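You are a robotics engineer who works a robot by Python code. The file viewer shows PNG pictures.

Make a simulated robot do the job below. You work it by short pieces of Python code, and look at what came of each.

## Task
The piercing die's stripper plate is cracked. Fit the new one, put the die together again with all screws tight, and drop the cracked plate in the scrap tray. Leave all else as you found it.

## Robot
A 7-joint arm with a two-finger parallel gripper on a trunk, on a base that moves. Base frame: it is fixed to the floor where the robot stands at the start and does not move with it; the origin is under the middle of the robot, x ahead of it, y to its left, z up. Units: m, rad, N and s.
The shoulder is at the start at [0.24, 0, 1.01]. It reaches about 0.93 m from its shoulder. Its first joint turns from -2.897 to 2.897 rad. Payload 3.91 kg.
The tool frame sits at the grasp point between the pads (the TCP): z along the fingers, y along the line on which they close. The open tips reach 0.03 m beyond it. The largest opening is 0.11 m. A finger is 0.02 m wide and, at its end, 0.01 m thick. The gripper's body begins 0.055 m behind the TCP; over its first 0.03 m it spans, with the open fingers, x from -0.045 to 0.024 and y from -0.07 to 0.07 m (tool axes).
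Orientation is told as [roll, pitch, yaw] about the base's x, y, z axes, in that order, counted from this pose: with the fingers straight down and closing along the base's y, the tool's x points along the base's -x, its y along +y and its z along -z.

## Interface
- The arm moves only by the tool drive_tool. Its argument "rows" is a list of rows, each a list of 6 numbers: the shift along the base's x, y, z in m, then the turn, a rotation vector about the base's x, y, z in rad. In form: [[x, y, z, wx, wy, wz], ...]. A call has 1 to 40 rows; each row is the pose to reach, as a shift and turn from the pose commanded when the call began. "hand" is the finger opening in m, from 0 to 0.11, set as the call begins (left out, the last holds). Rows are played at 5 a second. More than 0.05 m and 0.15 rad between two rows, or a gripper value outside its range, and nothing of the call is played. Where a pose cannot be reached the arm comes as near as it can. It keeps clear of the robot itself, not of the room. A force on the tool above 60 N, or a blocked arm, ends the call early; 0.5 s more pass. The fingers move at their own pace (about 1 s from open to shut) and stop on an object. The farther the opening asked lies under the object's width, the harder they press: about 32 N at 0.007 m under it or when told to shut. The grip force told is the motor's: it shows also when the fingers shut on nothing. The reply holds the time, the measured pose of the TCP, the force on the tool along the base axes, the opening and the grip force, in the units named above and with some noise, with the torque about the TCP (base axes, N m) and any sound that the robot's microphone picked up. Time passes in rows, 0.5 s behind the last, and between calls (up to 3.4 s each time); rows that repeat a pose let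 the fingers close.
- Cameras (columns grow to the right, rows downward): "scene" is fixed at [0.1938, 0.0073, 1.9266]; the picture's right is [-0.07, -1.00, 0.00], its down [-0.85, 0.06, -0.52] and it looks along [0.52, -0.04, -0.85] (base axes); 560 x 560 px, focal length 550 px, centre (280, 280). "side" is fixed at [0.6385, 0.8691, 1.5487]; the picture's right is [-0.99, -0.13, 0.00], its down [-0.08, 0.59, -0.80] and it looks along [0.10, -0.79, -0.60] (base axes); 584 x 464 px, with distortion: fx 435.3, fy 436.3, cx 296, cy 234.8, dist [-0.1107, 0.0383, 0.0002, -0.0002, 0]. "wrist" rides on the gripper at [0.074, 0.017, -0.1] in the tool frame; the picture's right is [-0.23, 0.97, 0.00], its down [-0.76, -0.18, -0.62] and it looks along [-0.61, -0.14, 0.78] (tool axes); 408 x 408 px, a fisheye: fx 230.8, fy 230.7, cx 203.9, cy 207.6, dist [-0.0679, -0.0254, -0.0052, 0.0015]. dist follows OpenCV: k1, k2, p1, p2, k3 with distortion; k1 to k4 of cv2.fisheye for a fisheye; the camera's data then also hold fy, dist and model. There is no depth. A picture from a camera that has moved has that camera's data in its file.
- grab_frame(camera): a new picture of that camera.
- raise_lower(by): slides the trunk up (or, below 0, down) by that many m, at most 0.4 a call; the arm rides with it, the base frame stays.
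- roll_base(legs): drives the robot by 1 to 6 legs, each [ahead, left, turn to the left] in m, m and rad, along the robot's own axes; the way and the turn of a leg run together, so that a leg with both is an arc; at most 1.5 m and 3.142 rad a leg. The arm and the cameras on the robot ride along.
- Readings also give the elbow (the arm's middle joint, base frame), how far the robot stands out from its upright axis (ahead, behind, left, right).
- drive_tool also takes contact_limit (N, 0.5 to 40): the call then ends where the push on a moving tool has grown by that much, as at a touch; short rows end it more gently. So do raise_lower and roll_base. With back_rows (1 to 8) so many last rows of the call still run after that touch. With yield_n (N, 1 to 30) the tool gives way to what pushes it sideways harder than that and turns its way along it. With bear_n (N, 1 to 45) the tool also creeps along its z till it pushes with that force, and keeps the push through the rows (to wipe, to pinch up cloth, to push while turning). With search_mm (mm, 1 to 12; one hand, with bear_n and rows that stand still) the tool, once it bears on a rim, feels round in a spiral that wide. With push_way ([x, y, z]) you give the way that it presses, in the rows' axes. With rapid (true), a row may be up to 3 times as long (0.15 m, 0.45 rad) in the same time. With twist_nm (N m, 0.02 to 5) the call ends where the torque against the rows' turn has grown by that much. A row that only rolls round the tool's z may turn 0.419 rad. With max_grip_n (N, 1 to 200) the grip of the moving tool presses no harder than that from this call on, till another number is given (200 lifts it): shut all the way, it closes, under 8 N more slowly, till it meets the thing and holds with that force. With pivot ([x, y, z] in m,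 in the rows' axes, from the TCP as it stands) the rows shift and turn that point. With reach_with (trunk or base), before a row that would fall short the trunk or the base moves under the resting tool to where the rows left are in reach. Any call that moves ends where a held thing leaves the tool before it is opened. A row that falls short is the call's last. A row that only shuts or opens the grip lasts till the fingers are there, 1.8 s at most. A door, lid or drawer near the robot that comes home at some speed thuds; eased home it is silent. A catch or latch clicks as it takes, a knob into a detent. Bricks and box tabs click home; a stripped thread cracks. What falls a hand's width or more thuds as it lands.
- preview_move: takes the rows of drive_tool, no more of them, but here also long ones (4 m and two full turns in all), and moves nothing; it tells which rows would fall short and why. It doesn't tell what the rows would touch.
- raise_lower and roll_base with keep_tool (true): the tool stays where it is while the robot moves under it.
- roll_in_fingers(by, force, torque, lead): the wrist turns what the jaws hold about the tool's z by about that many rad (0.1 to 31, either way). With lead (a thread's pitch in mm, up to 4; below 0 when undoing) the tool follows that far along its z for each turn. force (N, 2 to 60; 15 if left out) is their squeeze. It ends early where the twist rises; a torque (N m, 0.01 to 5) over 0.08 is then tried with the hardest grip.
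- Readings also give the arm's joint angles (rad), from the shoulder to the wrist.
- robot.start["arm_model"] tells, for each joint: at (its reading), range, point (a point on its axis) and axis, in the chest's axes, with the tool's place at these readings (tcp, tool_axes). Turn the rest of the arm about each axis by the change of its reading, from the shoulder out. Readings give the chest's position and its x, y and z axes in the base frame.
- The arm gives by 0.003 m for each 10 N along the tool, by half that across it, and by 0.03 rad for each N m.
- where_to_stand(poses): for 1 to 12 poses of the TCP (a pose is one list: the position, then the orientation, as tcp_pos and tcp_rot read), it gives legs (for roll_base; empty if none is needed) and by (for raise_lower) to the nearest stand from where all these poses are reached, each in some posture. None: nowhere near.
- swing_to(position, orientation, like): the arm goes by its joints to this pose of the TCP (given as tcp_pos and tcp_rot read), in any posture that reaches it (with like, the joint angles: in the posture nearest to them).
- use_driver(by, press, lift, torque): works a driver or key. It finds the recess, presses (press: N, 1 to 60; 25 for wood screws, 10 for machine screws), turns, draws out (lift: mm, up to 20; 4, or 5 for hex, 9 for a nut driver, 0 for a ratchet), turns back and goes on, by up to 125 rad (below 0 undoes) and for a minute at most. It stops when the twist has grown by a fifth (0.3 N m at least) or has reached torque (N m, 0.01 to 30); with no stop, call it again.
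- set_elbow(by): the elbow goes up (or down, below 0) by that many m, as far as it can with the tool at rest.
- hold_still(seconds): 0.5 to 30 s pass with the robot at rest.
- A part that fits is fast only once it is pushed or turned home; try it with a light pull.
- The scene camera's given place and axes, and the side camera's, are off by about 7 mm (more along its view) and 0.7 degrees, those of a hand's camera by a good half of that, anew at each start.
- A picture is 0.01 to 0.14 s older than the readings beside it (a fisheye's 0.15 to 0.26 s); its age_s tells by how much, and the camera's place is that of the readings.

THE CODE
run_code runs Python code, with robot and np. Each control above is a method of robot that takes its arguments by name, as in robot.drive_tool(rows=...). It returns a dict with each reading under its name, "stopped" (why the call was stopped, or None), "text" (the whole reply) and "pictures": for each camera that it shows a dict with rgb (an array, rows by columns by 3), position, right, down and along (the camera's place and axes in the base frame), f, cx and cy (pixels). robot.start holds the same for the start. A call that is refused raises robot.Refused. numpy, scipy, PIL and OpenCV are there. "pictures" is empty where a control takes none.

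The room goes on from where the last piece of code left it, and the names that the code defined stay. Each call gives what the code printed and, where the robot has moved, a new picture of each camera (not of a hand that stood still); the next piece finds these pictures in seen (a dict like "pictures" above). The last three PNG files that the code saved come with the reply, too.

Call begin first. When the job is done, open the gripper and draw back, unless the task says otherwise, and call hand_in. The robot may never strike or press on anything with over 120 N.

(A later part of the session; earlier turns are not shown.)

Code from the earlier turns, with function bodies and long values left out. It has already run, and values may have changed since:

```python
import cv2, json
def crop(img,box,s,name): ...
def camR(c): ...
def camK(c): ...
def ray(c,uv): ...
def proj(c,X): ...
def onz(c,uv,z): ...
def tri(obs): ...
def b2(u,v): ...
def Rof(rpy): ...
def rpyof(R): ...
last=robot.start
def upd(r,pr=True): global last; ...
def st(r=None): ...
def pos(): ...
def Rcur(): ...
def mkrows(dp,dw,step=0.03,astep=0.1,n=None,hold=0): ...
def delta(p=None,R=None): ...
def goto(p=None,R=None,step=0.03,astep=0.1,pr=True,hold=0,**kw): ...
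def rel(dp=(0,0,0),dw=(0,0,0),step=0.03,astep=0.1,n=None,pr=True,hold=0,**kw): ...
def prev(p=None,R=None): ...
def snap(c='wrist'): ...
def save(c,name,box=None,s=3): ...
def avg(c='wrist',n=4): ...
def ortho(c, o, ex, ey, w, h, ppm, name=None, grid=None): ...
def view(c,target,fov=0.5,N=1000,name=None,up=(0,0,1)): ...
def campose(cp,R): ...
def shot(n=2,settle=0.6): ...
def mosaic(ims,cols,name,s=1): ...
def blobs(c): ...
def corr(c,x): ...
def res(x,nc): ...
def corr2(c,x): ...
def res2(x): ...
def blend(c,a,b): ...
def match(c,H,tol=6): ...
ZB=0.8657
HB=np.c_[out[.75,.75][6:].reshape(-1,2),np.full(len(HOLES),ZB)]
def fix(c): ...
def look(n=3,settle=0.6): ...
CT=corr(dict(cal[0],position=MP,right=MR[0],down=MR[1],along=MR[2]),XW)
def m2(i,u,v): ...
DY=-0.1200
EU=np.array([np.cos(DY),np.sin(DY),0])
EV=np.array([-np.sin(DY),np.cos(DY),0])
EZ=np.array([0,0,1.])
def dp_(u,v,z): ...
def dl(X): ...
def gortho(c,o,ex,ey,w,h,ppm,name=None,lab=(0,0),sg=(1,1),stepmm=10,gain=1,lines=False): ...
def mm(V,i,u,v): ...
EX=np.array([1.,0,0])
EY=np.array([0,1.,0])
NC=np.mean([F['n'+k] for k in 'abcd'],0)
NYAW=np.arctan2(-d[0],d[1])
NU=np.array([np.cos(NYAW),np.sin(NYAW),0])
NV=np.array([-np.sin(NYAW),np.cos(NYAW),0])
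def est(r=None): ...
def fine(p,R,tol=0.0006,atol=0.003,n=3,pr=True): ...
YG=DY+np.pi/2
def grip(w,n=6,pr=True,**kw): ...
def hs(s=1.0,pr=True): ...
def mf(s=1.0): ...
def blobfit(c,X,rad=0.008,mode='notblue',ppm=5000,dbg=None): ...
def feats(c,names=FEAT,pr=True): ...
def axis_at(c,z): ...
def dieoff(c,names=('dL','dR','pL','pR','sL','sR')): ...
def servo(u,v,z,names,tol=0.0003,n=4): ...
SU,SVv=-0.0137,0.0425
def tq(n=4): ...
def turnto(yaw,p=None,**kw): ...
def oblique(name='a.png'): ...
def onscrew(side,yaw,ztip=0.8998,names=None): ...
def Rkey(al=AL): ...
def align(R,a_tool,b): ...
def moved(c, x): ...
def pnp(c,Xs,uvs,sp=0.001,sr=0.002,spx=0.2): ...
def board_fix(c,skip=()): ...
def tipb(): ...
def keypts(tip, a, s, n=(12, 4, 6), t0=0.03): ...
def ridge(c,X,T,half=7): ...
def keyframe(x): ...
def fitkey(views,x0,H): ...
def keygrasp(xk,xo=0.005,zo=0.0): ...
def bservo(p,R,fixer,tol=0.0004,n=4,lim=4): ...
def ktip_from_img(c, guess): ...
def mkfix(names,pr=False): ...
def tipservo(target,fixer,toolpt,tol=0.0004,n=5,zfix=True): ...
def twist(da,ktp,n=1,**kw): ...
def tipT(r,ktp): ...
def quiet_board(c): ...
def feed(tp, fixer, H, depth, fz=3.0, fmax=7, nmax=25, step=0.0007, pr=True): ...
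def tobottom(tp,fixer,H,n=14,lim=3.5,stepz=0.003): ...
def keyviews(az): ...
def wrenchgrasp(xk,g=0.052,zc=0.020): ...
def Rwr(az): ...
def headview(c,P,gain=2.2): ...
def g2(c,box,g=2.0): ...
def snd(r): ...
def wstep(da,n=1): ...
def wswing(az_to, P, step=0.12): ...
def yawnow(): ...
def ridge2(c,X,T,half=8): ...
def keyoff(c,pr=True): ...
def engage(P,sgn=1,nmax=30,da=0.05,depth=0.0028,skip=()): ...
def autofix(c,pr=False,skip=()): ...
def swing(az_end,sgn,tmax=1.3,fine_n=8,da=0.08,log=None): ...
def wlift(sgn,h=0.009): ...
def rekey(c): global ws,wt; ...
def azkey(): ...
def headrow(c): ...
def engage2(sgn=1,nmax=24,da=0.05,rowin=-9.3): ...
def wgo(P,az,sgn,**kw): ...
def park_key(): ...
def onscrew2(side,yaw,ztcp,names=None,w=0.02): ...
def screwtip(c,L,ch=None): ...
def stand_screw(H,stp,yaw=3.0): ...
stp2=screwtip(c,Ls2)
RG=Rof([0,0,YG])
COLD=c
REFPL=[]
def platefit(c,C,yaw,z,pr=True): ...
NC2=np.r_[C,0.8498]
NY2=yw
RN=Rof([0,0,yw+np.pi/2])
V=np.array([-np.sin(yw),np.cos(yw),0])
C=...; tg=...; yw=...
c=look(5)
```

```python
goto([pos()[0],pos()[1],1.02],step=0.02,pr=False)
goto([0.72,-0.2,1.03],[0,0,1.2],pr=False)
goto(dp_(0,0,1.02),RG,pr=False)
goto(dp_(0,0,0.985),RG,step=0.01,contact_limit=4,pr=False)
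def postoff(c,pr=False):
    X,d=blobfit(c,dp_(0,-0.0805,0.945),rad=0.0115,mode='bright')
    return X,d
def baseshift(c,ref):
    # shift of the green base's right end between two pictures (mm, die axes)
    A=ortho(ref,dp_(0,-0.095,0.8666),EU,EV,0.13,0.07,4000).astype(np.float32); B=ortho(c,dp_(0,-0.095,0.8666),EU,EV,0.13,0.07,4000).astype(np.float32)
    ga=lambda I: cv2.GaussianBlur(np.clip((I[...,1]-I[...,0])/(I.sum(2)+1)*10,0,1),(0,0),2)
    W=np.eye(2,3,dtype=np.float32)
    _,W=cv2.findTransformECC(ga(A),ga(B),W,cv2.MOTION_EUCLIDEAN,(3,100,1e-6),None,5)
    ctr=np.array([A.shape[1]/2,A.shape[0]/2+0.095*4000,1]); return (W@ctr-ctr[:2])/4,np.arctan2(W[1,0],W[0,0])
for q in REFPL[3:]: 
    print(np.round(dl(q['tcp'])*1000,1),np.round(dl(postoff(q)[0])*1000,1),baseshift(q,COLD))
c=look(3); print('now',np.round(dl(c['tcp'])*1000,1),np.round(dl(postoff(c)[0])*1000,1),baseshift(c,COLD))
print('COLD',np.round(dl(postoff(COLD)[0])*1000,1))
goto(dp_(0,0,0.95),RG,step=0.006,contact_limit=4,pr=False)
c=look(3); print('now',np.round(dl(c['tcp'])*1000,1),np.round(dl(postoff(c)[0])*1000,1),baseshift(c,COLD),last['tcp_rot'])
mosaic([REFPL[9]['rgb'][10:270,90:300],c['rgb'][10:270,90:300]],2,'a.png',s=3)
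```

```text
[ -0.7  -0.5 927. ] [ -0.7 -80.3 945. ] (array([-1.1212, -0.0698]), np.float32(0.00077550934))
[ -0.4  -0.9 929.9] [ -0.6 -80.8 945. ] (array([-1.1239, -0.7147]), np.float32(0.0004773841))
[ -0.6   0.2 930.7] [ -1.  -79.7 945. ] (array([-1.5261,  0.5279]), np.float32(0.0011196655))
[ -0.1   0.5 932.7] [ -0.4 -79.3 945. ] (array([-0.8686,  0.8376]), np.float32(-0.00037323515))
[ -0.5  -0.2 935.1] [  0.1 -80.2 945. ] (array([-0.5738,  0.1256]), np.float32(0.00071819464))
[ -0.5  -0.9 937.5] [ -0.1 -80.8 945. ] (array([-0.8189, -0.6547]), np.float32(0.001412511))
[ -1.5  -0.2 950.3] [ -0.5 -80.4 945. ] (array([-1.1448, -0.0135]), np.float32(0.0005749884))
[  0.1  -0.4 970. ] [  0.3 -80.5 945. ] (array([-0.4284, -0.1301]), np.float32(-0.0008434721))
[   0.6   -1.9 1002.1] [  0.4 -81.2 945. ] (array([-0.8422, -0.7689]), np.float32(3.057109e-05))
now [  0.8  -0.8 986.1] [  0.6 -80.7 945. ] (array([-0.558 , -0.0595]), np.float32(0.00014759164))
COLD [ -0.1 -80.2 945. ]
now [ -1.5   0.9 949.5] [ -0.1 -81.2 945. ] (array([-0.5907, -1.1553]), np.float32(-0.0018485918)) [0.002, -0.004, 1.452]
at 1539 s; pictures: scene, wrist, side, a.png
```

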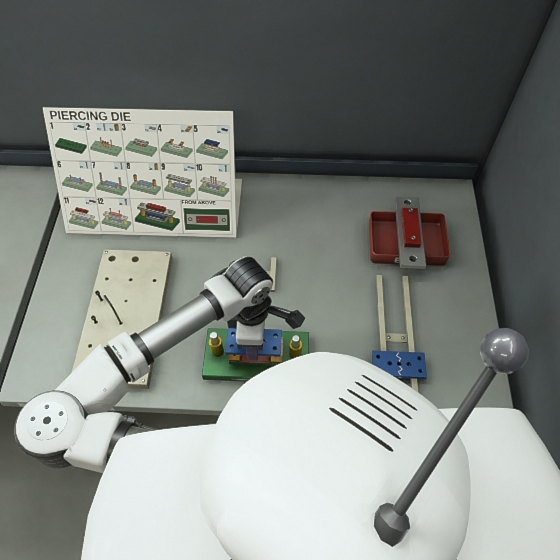

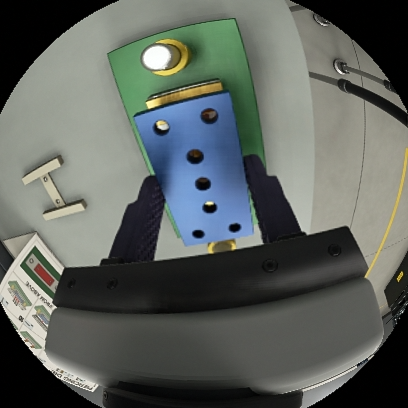

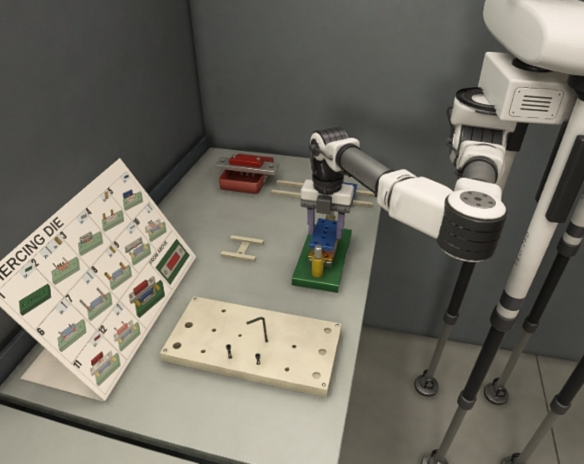

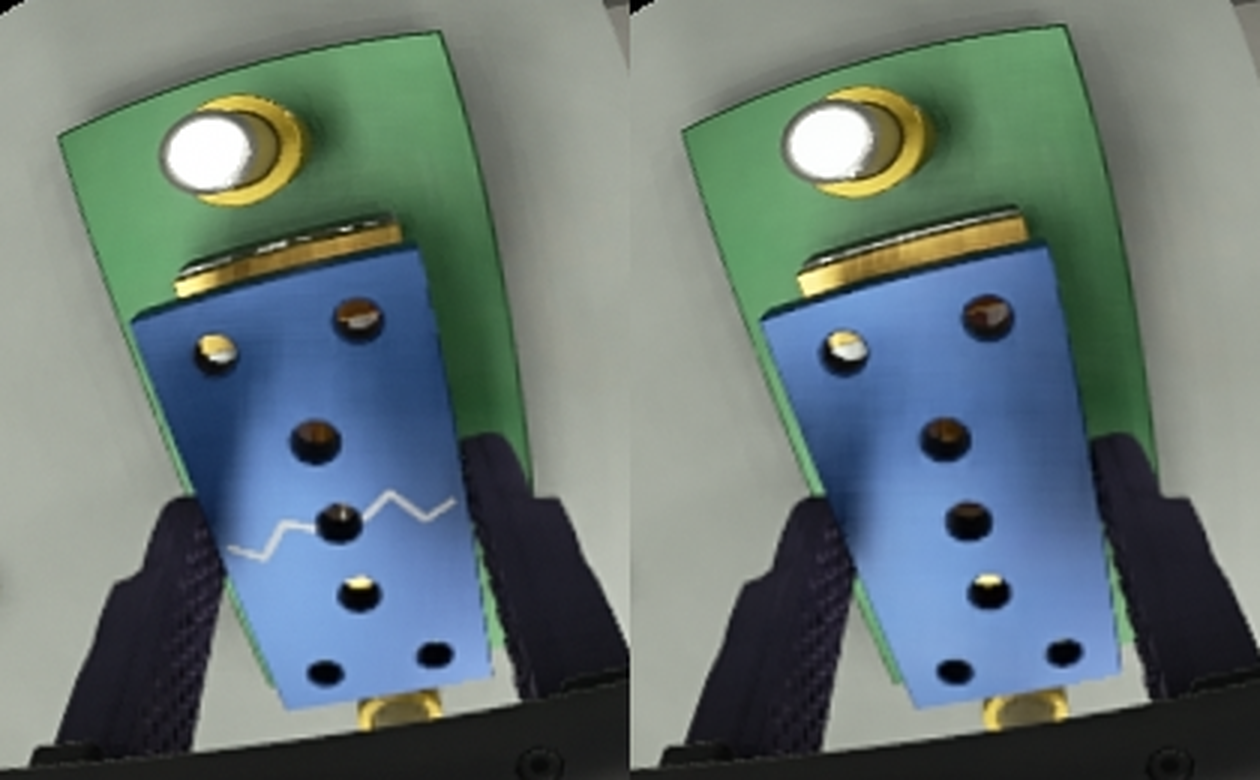

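```python
def postfix(c):
    X,d=postoff(c); e=dp_(-0.0001,-0.0803,0.945)-X; return moved(c,np.r_[e[:2],0,0,0,0])
def plerr(c):
    c=postfix(c); C,yw,sc=platefit(c,c['tcp'],DY,c['tcp'][2]-0.0216,pr=False); return c,(dl(np.r_[C,0])[:2]*1000),yw-DY,sc
for q in REFPL[2:9]: print(plerr(q)[1:])
goto(dp_(-0.0003,-0.0008,0.937),RG,step=0.003,contact_limit=3,pr=False)
for i in range(5):
    c,e,dy,sc=plerr(look(2)); print('now',np.round(e,2),round(dy,4),round(sc,4),c['tcp'][2],last['tcp_rot'],last['mean force'])
    e=e-[0.2,0.3]
    if np.linalg.norm(e)<0.45: break
    rel(-(e[0]*EU+e[1]*EV)*0.0008,pr=False)
```

```text
(array([-0.053 ,  0.3054]), np.float64(0.0011335074437707066), np.float64(0.9971869512302383))
(array([0.1785, 0.3867]), np.float64(0.0005256357845766224), np.float64(0.9989186032956895))
(array([0.3032, 0.3547]), np.float64(0.0005462308572822122), np.float64(0.9993074430859126))
(array([0.5212, 0.4069]), np.float64(0.0006300354863176816), np.float64(1.000040161697426))
(array([0.439 , 0.3978]), np.float64(-0.000886482934578825), np.float64(0.9997685567128826))
(array([-0.4311,  0.4716]), np.float64(4.856683737537726e-05), np.float64(0.9990507767865245))
(array([-0.1802,  0.2353]), np.float64(0.0004756128053159947), np.float64(0.998661784982701))
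now [0.17 1.18] 0.0009 0.9944 0.936757029469352 [0.001, 0.004, 1.453] [-0.09, 0.25, -4.28]
now [0.48 0.38] 0.0011 0.9944 0.936607029469352 [0.001, 0.004, 1.453] [0.04, -0.03, -4.45]
at 1542 s; pictures: scene, wrist, side
```

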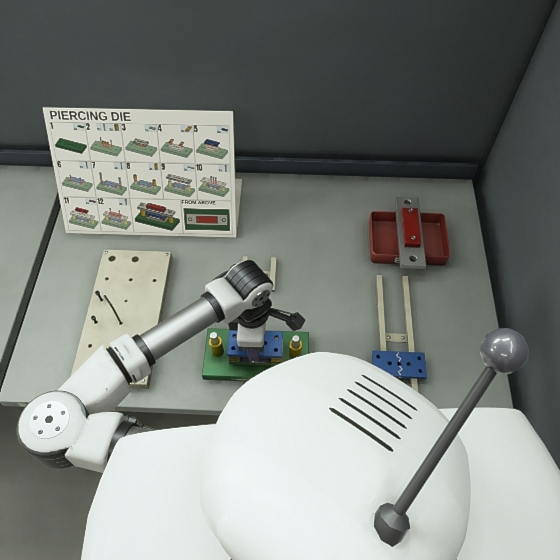

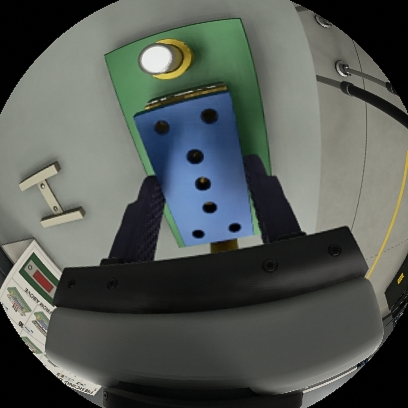

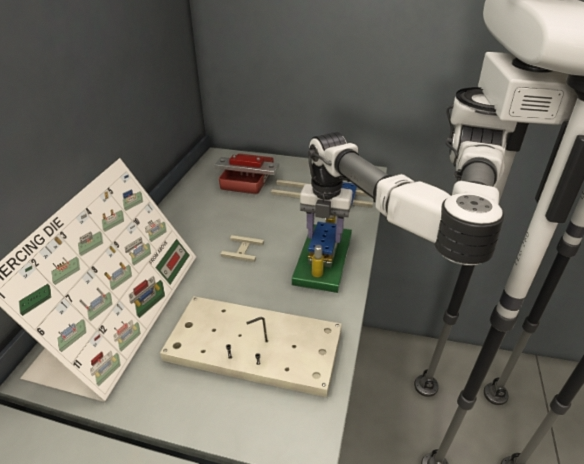

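```python
for i in range(16):
    r=rel((0,0,-0.0015),step=0.0015,pr=False)
    c,e,dy,sc=plerr(look(1,0.7)); f=np.array(last['mean force']); print(np.round(e,2),round(dy,4),round(c['tcp'][2],4),f,last['torque'])
    if f[2]>-0.5: break
    d=np.array([f[0],f[1],0])*0.00012*(np.linalg.norm(f[:2])>0.8)
    e=e-[0.2,0.3]
    if np.linalg.norm(e)>0.6: d=d-(e[0]*EU+e[1]*EV)*0.0005
    if np.linalg.norm(d)>0: rel(d,pr=False)
c=look(3)
mosaic([COLD['rgb'][10:270,90:300],c['rgb'][10:270,90:300]],2,'a.png',s=3)
```

```text
[0.49 0.27] 0.0014 0.936 [-0.08  0.09 -4.32] [0.02, -0.01, -0.02]
[-0.32  0.45] 0.0014 0.9341 [-0.36 -0.04 -4.64] [-0.01, 0.02, 0.02]
[-0.12  0.6 ] 0.0007 0.9338 [ 0.03  0.06 -4.79] [-0.02, -0.03, 0.0]
[-0.21 -0.77] 0.0019 0.9304 [ 0.35  0.09 -4.31] [0.02, -0.02, 0.0]
[ 0.61 -0.42] 0.001 0.9297 [-0.58  0.43 -4.76] [0.0, 0.02, 0.01]
[0.2  0.15] 0.0 0.9271 [-0.02 -0.4  -4.6 ] [-0.03, -0.02, 0.02]
[0.18 0.14] 0.0015 0.9263 [ 0.26 -0.2  -4.51] [0.0, -0.02, -0.02]
[0.48 0.16] 0.0017 0.9242 [ 0.02 -0.2  -4.51] [-0.02, 0.02, -0.05]
[0.81 0.1 ] 0.0019 0.922 [-0.02  0.25 -4.32] [0.0, 0.01, -0.01]
[-0.04  0.26] 0.0028 0.9213 [ 0.45 -0.45 -4.42] [0.01, -0.03, -0.01]
[0.18 0.38] 0.0021 0.9208 [-0.22 -0.23 -3.82] [0.03, -0.04, 0.04]
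[0.41 0.19] 0.002 0.9201 [-0.34 -0.1   2.29] [0.06, -0.1, 0.04]
at 1558 s; pictures: scene, wrist, side, a.png
```

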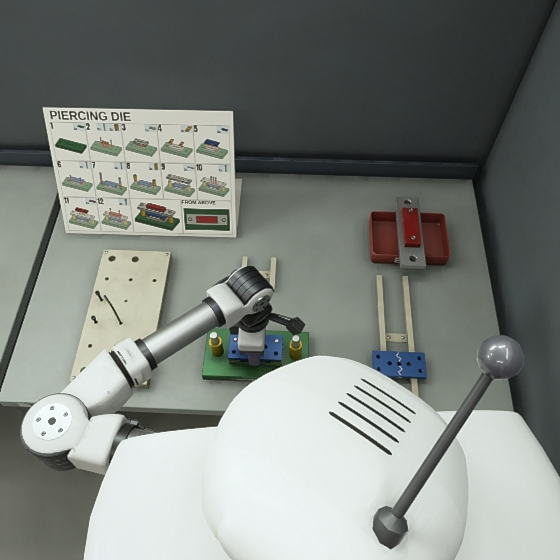

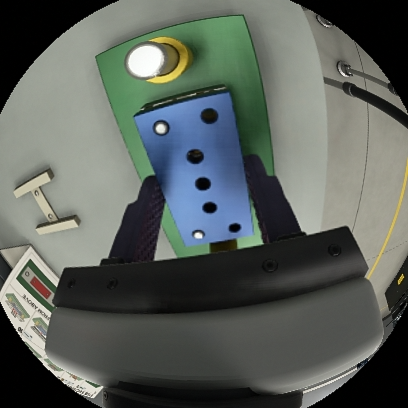

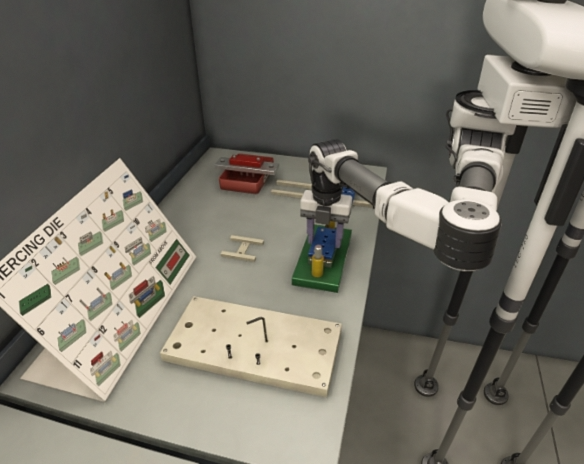

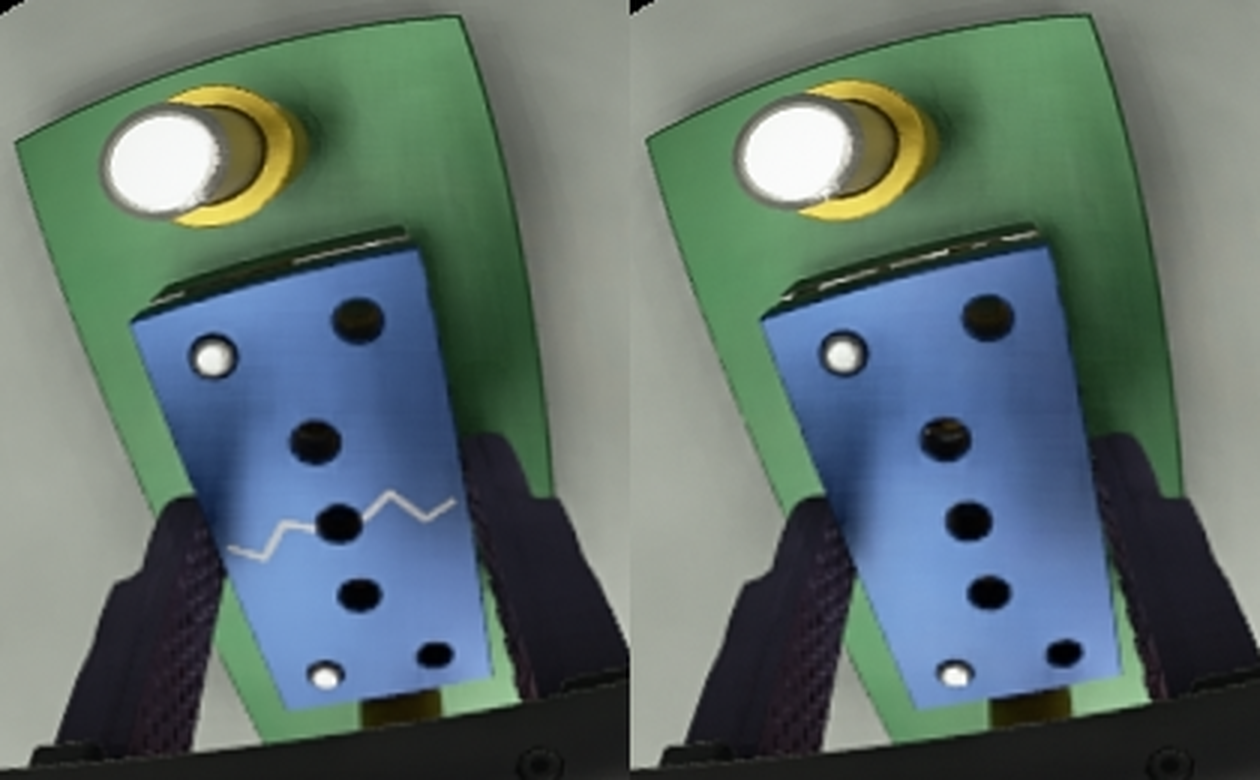

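```python
rel((0,0,-0.0012),pr=False); print(mf(0.8),look(1)['tcp'])
rel((0,0,0.0015),pr=False); print(mf(0.6))
grip(0.075,5,pr=False)
goto([pos()[0],pos()[1],1.0],step=0.012,pr=False)
ims=[]
for v in (-0.0425,0.0425):
    # put the camera straight above the hole
    R=Rof([0,0,YG if v<0 else YG+np.pi]); turnto(YG if v<0 else YG+np.pi,dp_(0,0,1.0),hand=0.11)
    p=dp_(SU,v,0)-(R@np.array(CT['position']))*[1,1,0]; p[2]=0.985
    goto(p,R,pr=False); c=look(6)
    c=mkfix(('dL','dR','pL','pR'),pr=True)(c)
    ims.append(gortho(c,dp_(0,v,0.899),-EV,-EU,0.04,0.06,14000,gain=2.2,stepmm=10))
    goto([p[0],p[1],1.0],pr=False)
mosaic(ims,2,'a.png')
```

```text
[-0.27 -0.39  2.84] [0.6722 0.0309 0.9201]
[ 0.29  0.3  -0.05]
die corr [ 0.6 -1.1  0.2 -0.2 -0.1  0.1] e 0.16
die corr [ 0.4 -0.7  0.3 -0.1 -0.1 -0.2] e 0.22
at 1575 s; pictures: scene, wrist, side, a.png
```

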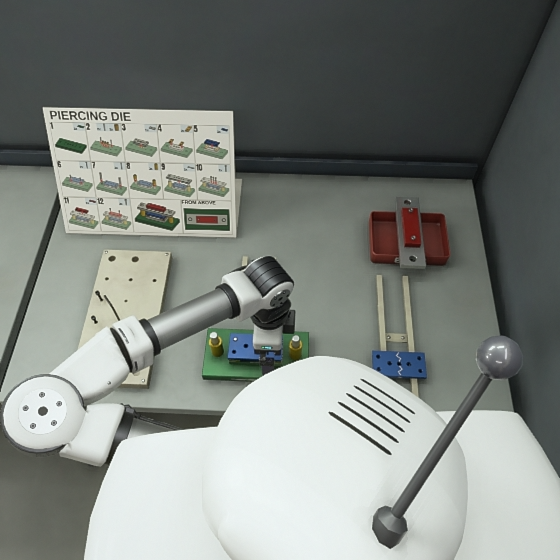

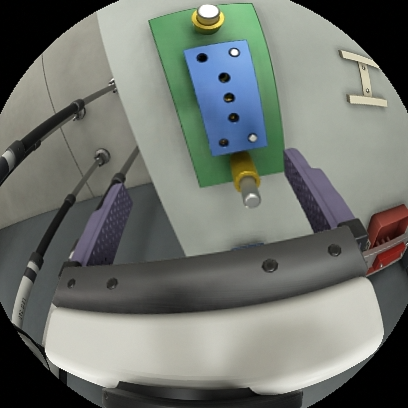

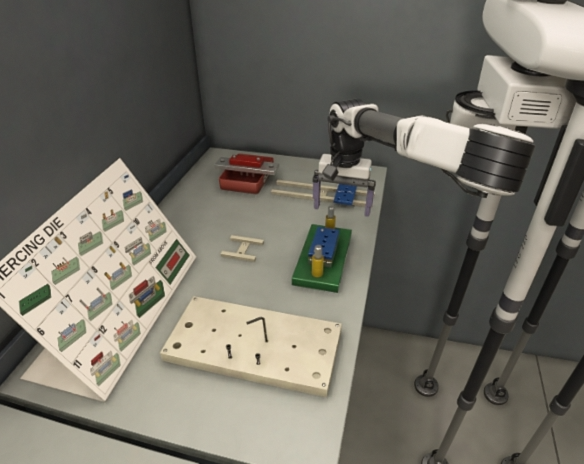

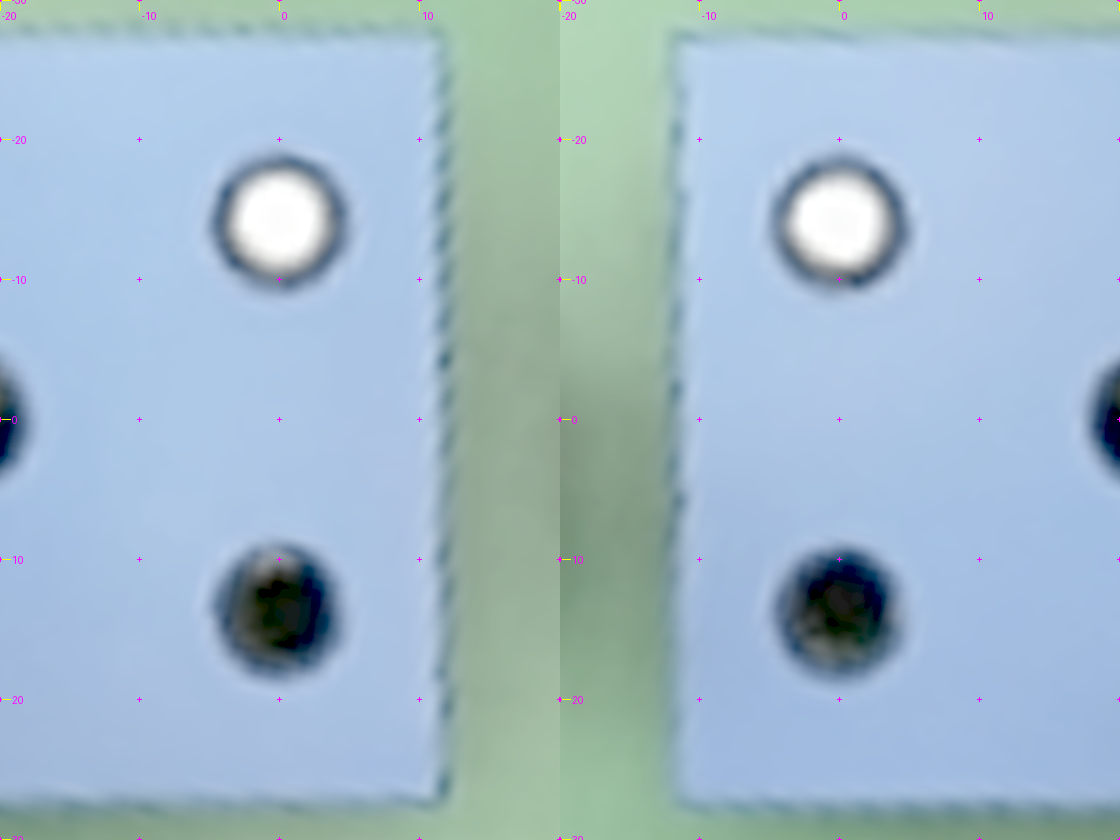

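```python
goto(dp_(0,0,1.03),pr=False)
turnto(3.0,[0.73,0.25,1.03],hand=0.11)
VS=[]
mid=(HB[3]+HB[5])/2
goto([mid[0]+0.0,mid[1],1.0],Rof([0,0,3.0]),pr=False); VS.append(board_fix(look(4),skip=(2,3,5)))
goto([mid[0]+0.03,mid[1],1.0],Rof([0,-0.45,3.0]),pr=False); VS.append(board_fix(look(4),skip=(2,3,5)))
goto([mid[0],mid[1],1.01],Rof([0,0,3.0]),pr=False)
turnto(4.57,[mid[0],mid[1],1.01])
goto([mid[0],mid[1]+0.03,1.0],Rof([0,-0.45,4.57]),pr=False); VS.append(board_fix(look(4),skip=(2,3,5)))
goto([mid[0],mid[1],1.01],Rof([0,0,4.57]),pr=False)
ims=[]
for H in (HB[3],HB[5]):
    ims.append(gortho(VS[1],H+[0,0,0.02],EY,-EZ,0.04,0.06,8000,lab=(0,H[2]+0.02),sg=(1,-1),stepmm=5))
    ims.append(gortho(VS[2],H+[0,0,0.02],EX,-EZ,0.04,0.06,8000,lab=(0,H[2]+0.02),sg=(1,-1),stepmm=5))
mosaic(ims,4,'a.png'); mosaic(VS,3,'b.png')
```

```text
board n 8 corr [ 0.  -1.5  0.8 -0.1  0.7 -1.7] e 0.23
board n 5 corr [-0.  -1.4 -0.4  0.   1.   0.9] e 0.20
board n 7 corr [-0.1 -1.1 -1.6  0.   1.  -1.1] e 0.27
at 1592 s; pictures: scene, wrist, side, a.png, b.png
```

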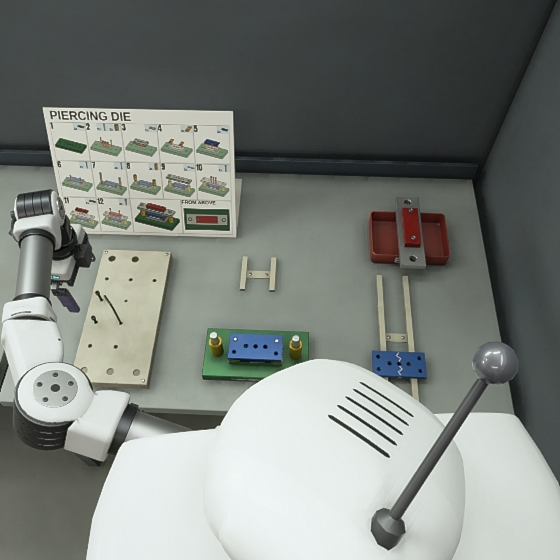

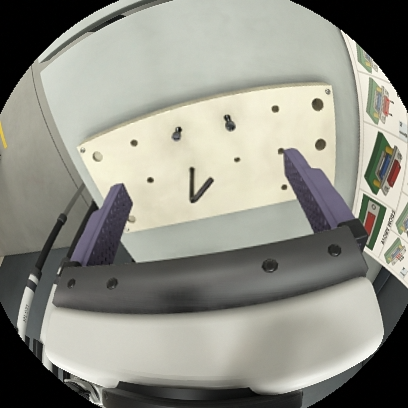

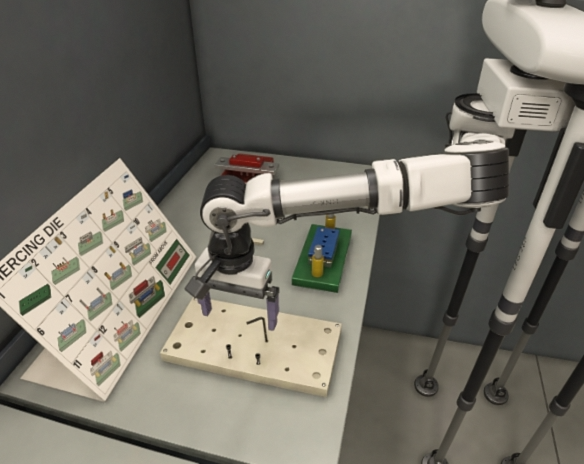

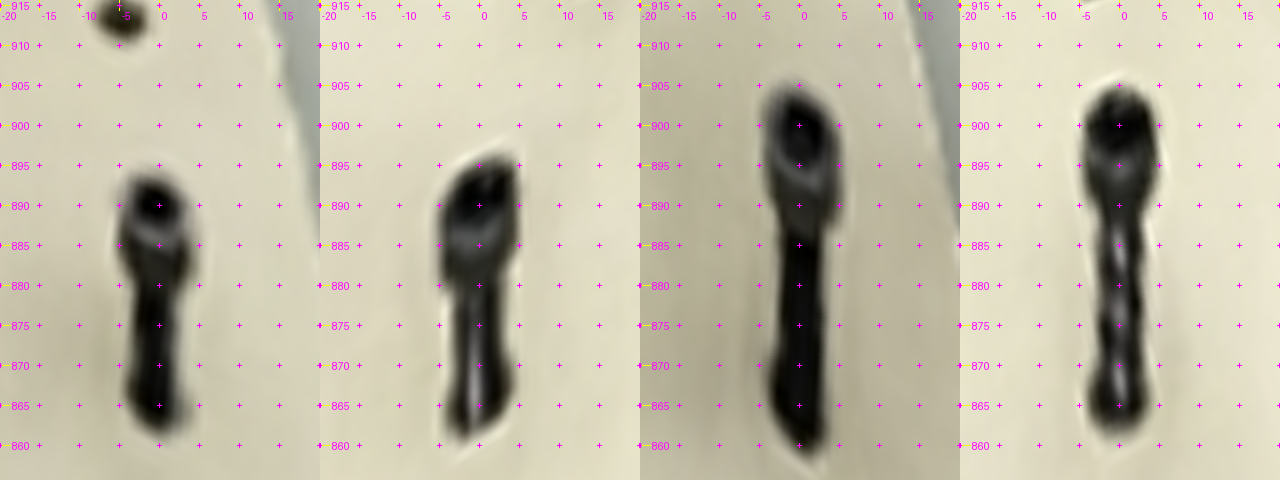

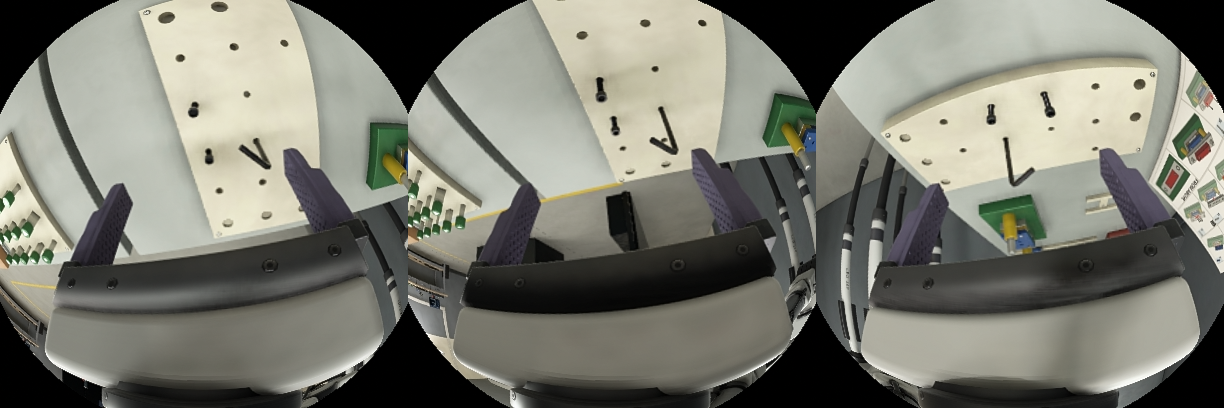

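```python
def pickscrew(H,off,ztop,cover=0.0058):
    R=Rof([0,0,3.0]); p=np.r_[H[:2]+off,ztop+0.030-cover]
    turnto(3.0,[p[0],p[1],1.01],hand=0.017)
    goto(p+[0,0,0.016],R,step=0.012,contact_limit=4,pr=False)
    c=bservo(p+[0,0,0.016],R,quiet_board,tol=0.0006,n=3)
    rel((0,0,p[2]-c['tcp'][2]),step=0.003,contact_limit=3,pr=False)
    c=bservo(p,R,quiet_board,tol=0.0005,n=4)
    return c
c=pickscrew(HB[3],np.array([-0.0001,-0.0005]),0.8895)
st(); save(c,'a.png',(140,100,270,230),7)
```

```text
err [-1.46  0.81 -0.2 ] [-0.3 -0.8  0.4]
  err [-0.45  0.66 -0.34] [-0.3 -1.3  0.7]
  err [ 0.46 -0.39  0.76] [-0.2 -0.6  0.4]
  err [ 0.28 -0.48 -0.99] [-0.2 -0.9  0. ]
  err [ 0.34  0.49 -0.07] [-0.  -0.6  0.3]
  err [-0.56  0.61 -0.13] [-0.2 -0.6  0.1]
  err [ 0.22 -0.54 -0.05] [-0.1 -0.8  0.8]
t 1606.2 pos [0.7687, 0.3773, 0.9127] rot [0.0, -0.001, 3.001] F [-0.4, -0.1, -0.1] T [-0.02, 0.01, 0.02] w 0.0173 g 0.0 stop: None
   >> mean force: [-0.06, 0.05, 0.09]
at 1606 s; pictures: scene, wrist, side, a.png
```

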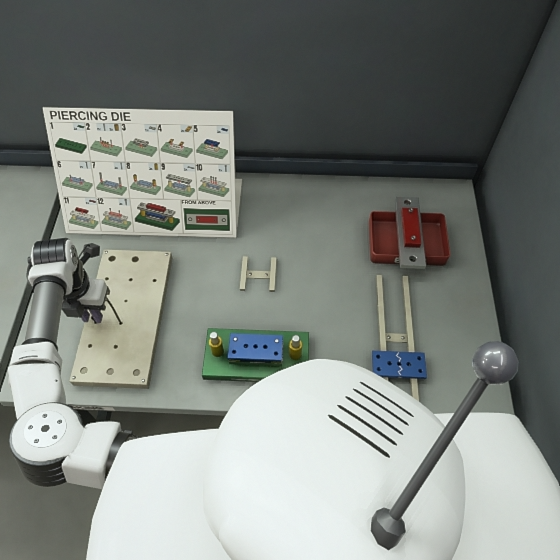

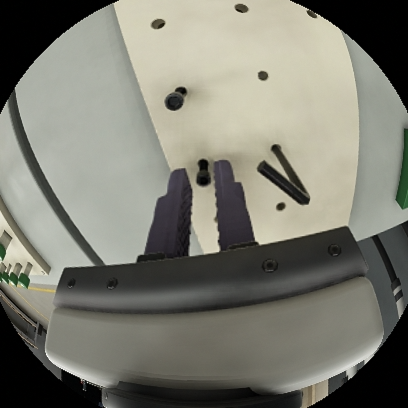

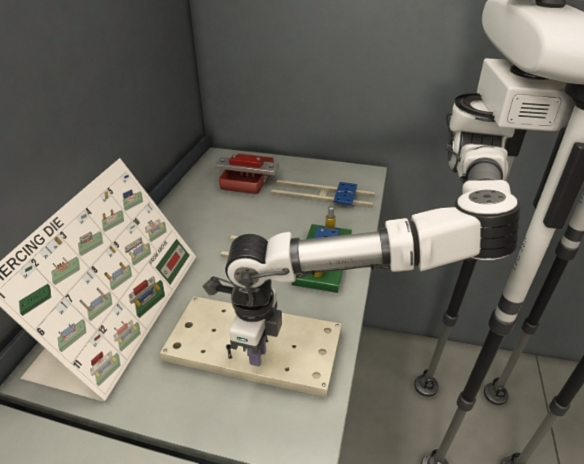

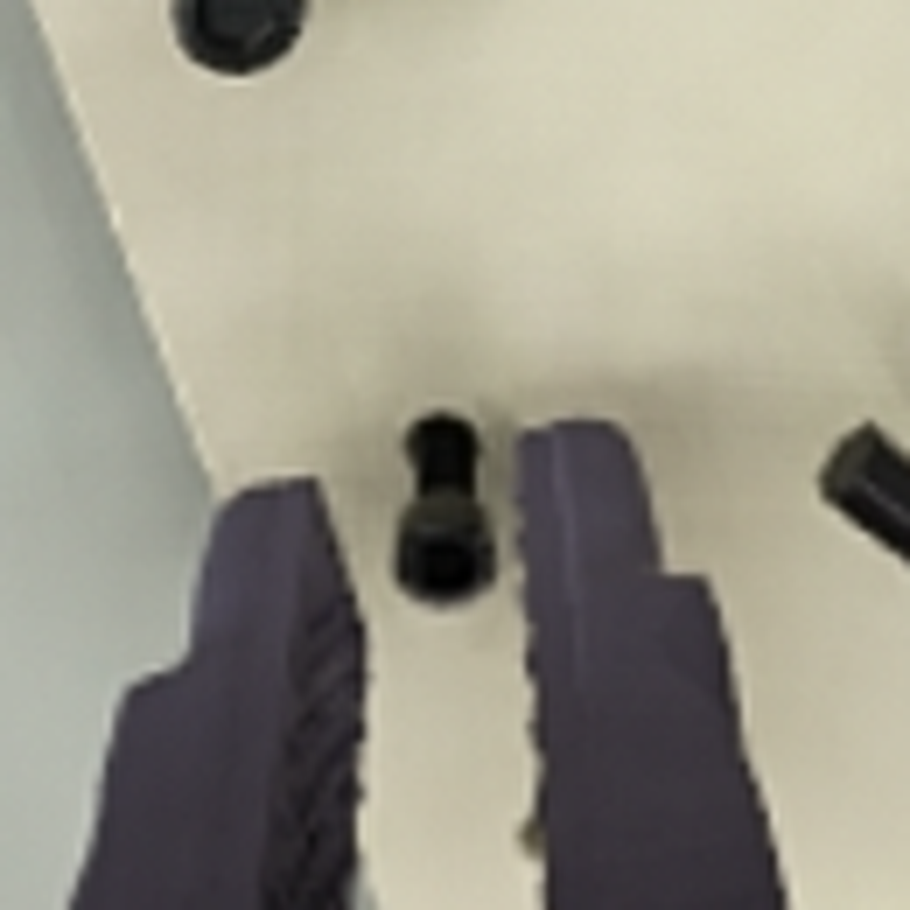

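```python
rel((0.0001,-0.0004,0),pr=False)
grip(0.0,6); c=quiet_board(look(2)); print(c['tcp'],last['mean force']); PP=c['tcp'].copy()
for i in range(3):
    r=rel((0,0,0.009),step=0.0015,contact_limit=5,pr=False); print(mf(0.6),r['stopped'])
    if r['stopped']: break
rel((0,0,0.012),step=0.004,pr=False)
c=look(5); print(last['width'],last['grip_force'])
L=0.070; stp=screwtip(c,L); print(stp, 'old',stp2 if 'stp2' in globals() else None)
save(c,'a.png',(160,120,250,210),10)
```

```text
t 1608.4 pos [0.7695, 0.3771, 0.9121] rot [0.0, -0.001, 3.001] F [0.0, -0.1, 0.1] T [0.02, 0.02, 0.0] w 0.0084 g 32.4 stop: None
   >> mean force: [-0.02, 0.06, 0.03]
   >> joints allow a turn about the tool's z of: [2.793, -3.316]
[0.7696 0.3774 0.9128] [-0.17, -0.29, -0.21]
[-0.07 -0.07 -0.16] None
[-0.16  0.38 -0.15] None
[-0.01  0.22 -0.12] None
0.0084 31.6
[-0.0017  0.0001  0.07  ] old [-0.0008 -0.0002  0.07  ]
at 1617 s; pictures: scene, wrist, side, a.png
```

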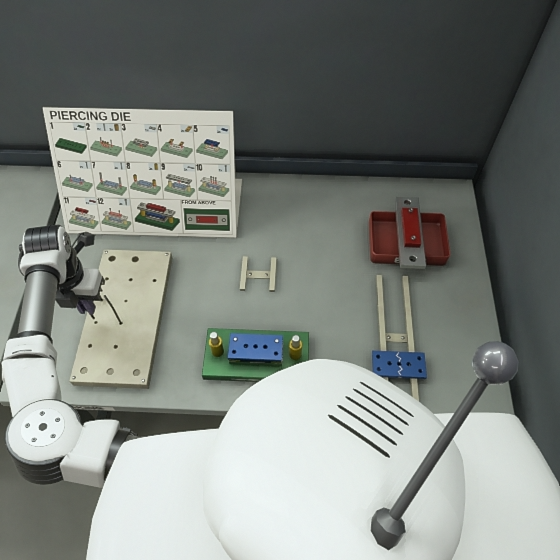

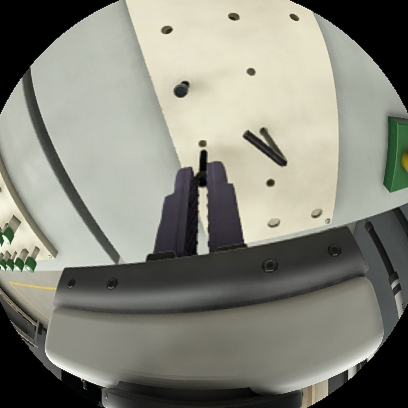

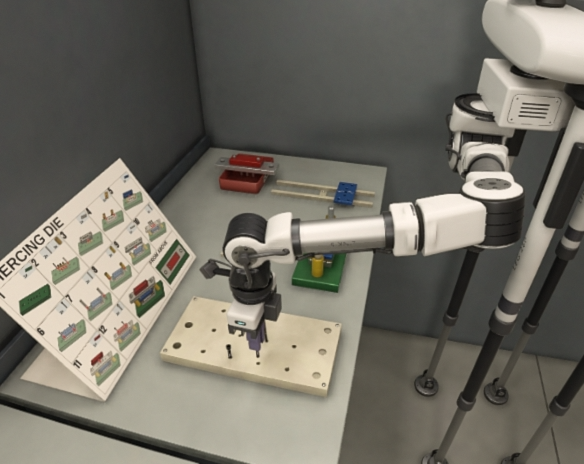

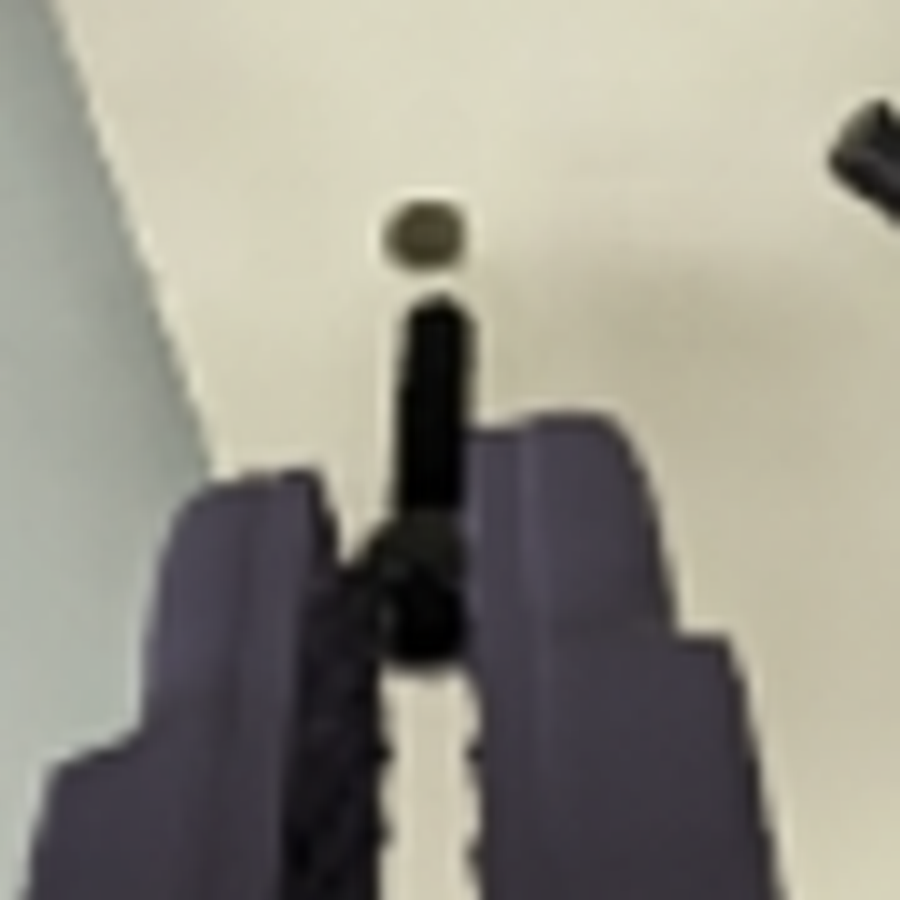

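```python
def touchlen(xy):
    goto(np.r_[xy,ZB+0.069+0.008],step=0.005,contact_limit=2,pr=False)
    r=rel((0,0,-0.014),step=0.0007,contact_limit=1.5,pr=False)
    c=quiet_board(look(3,0.8)); f=last['mean force']; L=c['tcp'][2]-ZB; print('touch',r['stopped'] is not None,f,'L',L)
    rel((0,0,0.015),step=0.004,pr=False); c=look(5); p=screwtip(c,L); print(p); return p
stp=touchlen(HB[3][:2]+[0.0,0.014])
goto([pos()[0],pos()[1],1.03],step=0.015,pr=False)
turnto(3.7,dp_(SU,-0.0425,1.03))
SR0=dp_(SU,-0.0425,0.899); R=Rof([0,0,3.7])
goto(SR0+[0,0,0.012]-R@stp,R,step=0.01,contact_limit=3)
c=look(4); feats(c,('dL','dR','pL','pR'))
save(c,'a.png',(120,60,300,240),5)
```

```text
touch True [0.11, -0.02, -0.04] L 0.06887057377696104
[-0.0003  0.0004  0.0689]
t 1631.4 pos [0.6541, -0.0092, 0.9815] rot [0.0, 0.002, -2.586] F [0.2, -0.3, -0.1] T [0.0, 0.04, 0.01] w 0.0084 g 32.0 stop: None
   >> joints allow a turn about the tool's z of: [4.712, -1.047]
dL [-0.62  0.3 ] d9.0 | dR [-0.65  0.16] d9.0 | pL [-0.24  0.11] d8.7 | pR [-0.14  0.35] d8.7 |
at 1632 s; pictures: scene, wrist, side, a.png
```

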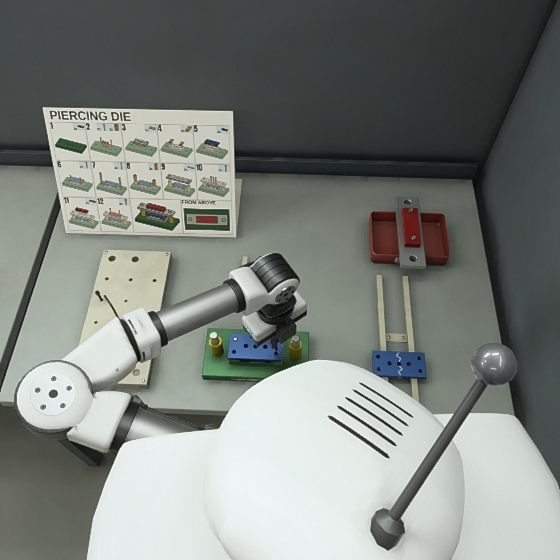

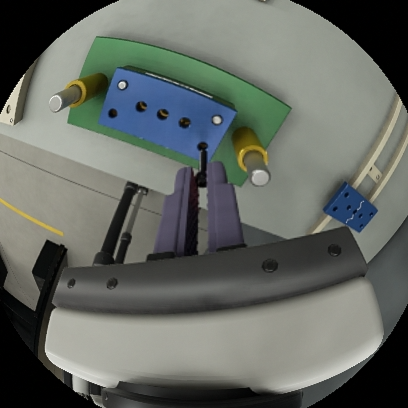

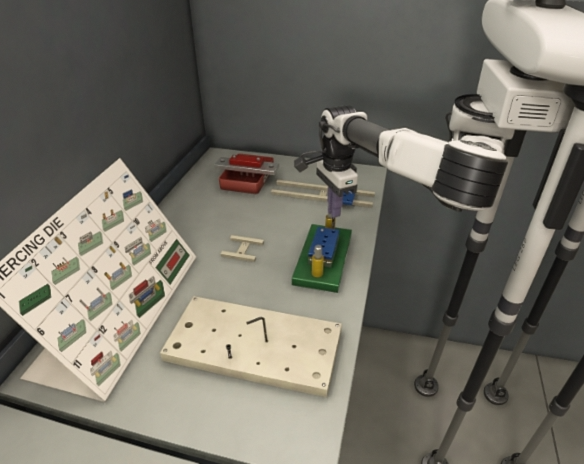

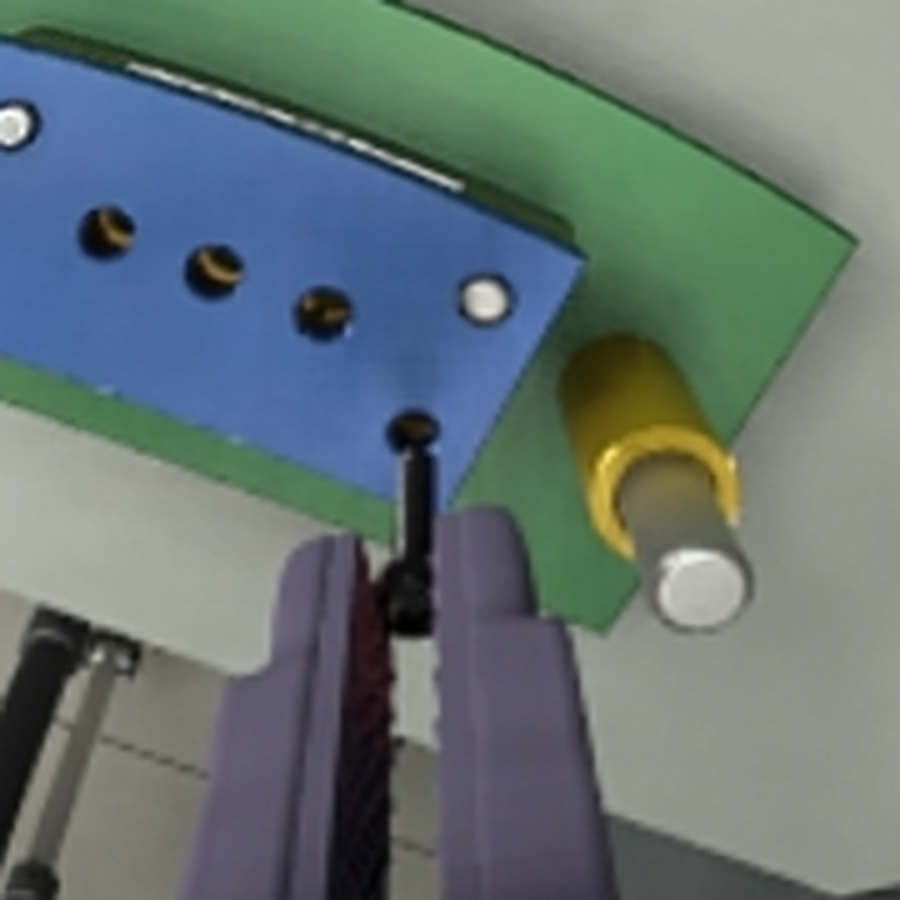

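```python
fxq=mkfix(('dL','dR','pL','pR'))
tipservo(SR0+[0,0,0.002],fxq,stp,tol=0.0005,n=5)
ok=feed(stp,fxq,SR0,0.004,fz=1.8,fmax=3.5,nmax=14,step=0.0012)
print(ok)
def godown(tp,fixer,H,n=16,lim=2.5,stepz=0.003):
    for i in range(n):
        c=fixer(look(1)); f=np.array(last['mean force']); t=(c['tcp']+c['R']@tp-H)*1000; print('   ',np.round(t,1),np.round(f,1))
        d=np.r_[f[:2]*0.00014,-stepz]
        if np.linalg.norm(t[:2])>0.7 and np.linalg.norm(f[:2])<0.8: d[:2]-=t[:2]*0.0005
        r=rel(d,step=0.001,contact_limit=lim,pr=False)
        if r['stopped']:
            c=fixer(look(1)); print('stopped at',(c['tcp']+c['R']@tp-H)*1000,last['mean force'],c['tcp'][2]); return c
    print('no bottom')
if ok: c=godown(stp,fxq,SR0)
save(look(3),'a.png',(120,60,300,240),5)
```

```text
tip err [ -0.75   0.71 -12.  ] [0.0, 0.002, -2.586]
  tip err [-0.85  0.61 -3.1 ] [0.0, 0.002, -2.586]
  tip err [ 0.09 -0.49 -0.19] [0.0, 0.002, -2.586]
    [-0.08  0.54  2.17] [-0.1  0.2 -0.1]
    [-0.2  -0.55  1.07] [-0.   0.1  0. ]
    [-0.51 -0.51 -0.27] [-0.2  0.  -0.3]
    [-0.53 -0.43 -1.28] [-0.   0.   0.1]
    [-0.41 -0.64 -2.14] [ 0.   0.3 -0.4]
    [-0.43 -0.51 -3.47] [-0.2  0.   0. ]
    [-0.39 -0.48 -4.57] [ 0.  -0.2 -0. ]
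True
    [-0.4 -0.4 -4.6] [ 0.3 -0.3 -0. ]
    [-0.4 -0.2 -7.9] [-0.2  0.1 -0.4]
    [ -0.2  -0.  -11.6] [0.  0.1 0.2]
    [ -1.2   0.1 -13.9] [ 0.4 -0.2 -0.1]
    [ -0.1   0.  -17.1] [-0.1  0.2 -0. ]
    [ -0.   -0.3 -20.1] [-0.  -0.  -0.4]
    [ -0.2  -0.2 -23.6] [ 0.2  0.2 -0.2]
    [ -0.1  -0.2 -25.9] [-0.   0.2 -0. ]
    [ -0.2   0.  -28.6] [ 0.3  0.  -0.5]
    [ -0.2   0.  -31.6] [ 0.1 -0.5 -0.3]
stopped at [  0.0968  -1.2214 -35.298 ] [0.52, -2.62, -0.45] 0.9325690251327696
at 1661 s; pictures: scene, wrist, side, a.png
```

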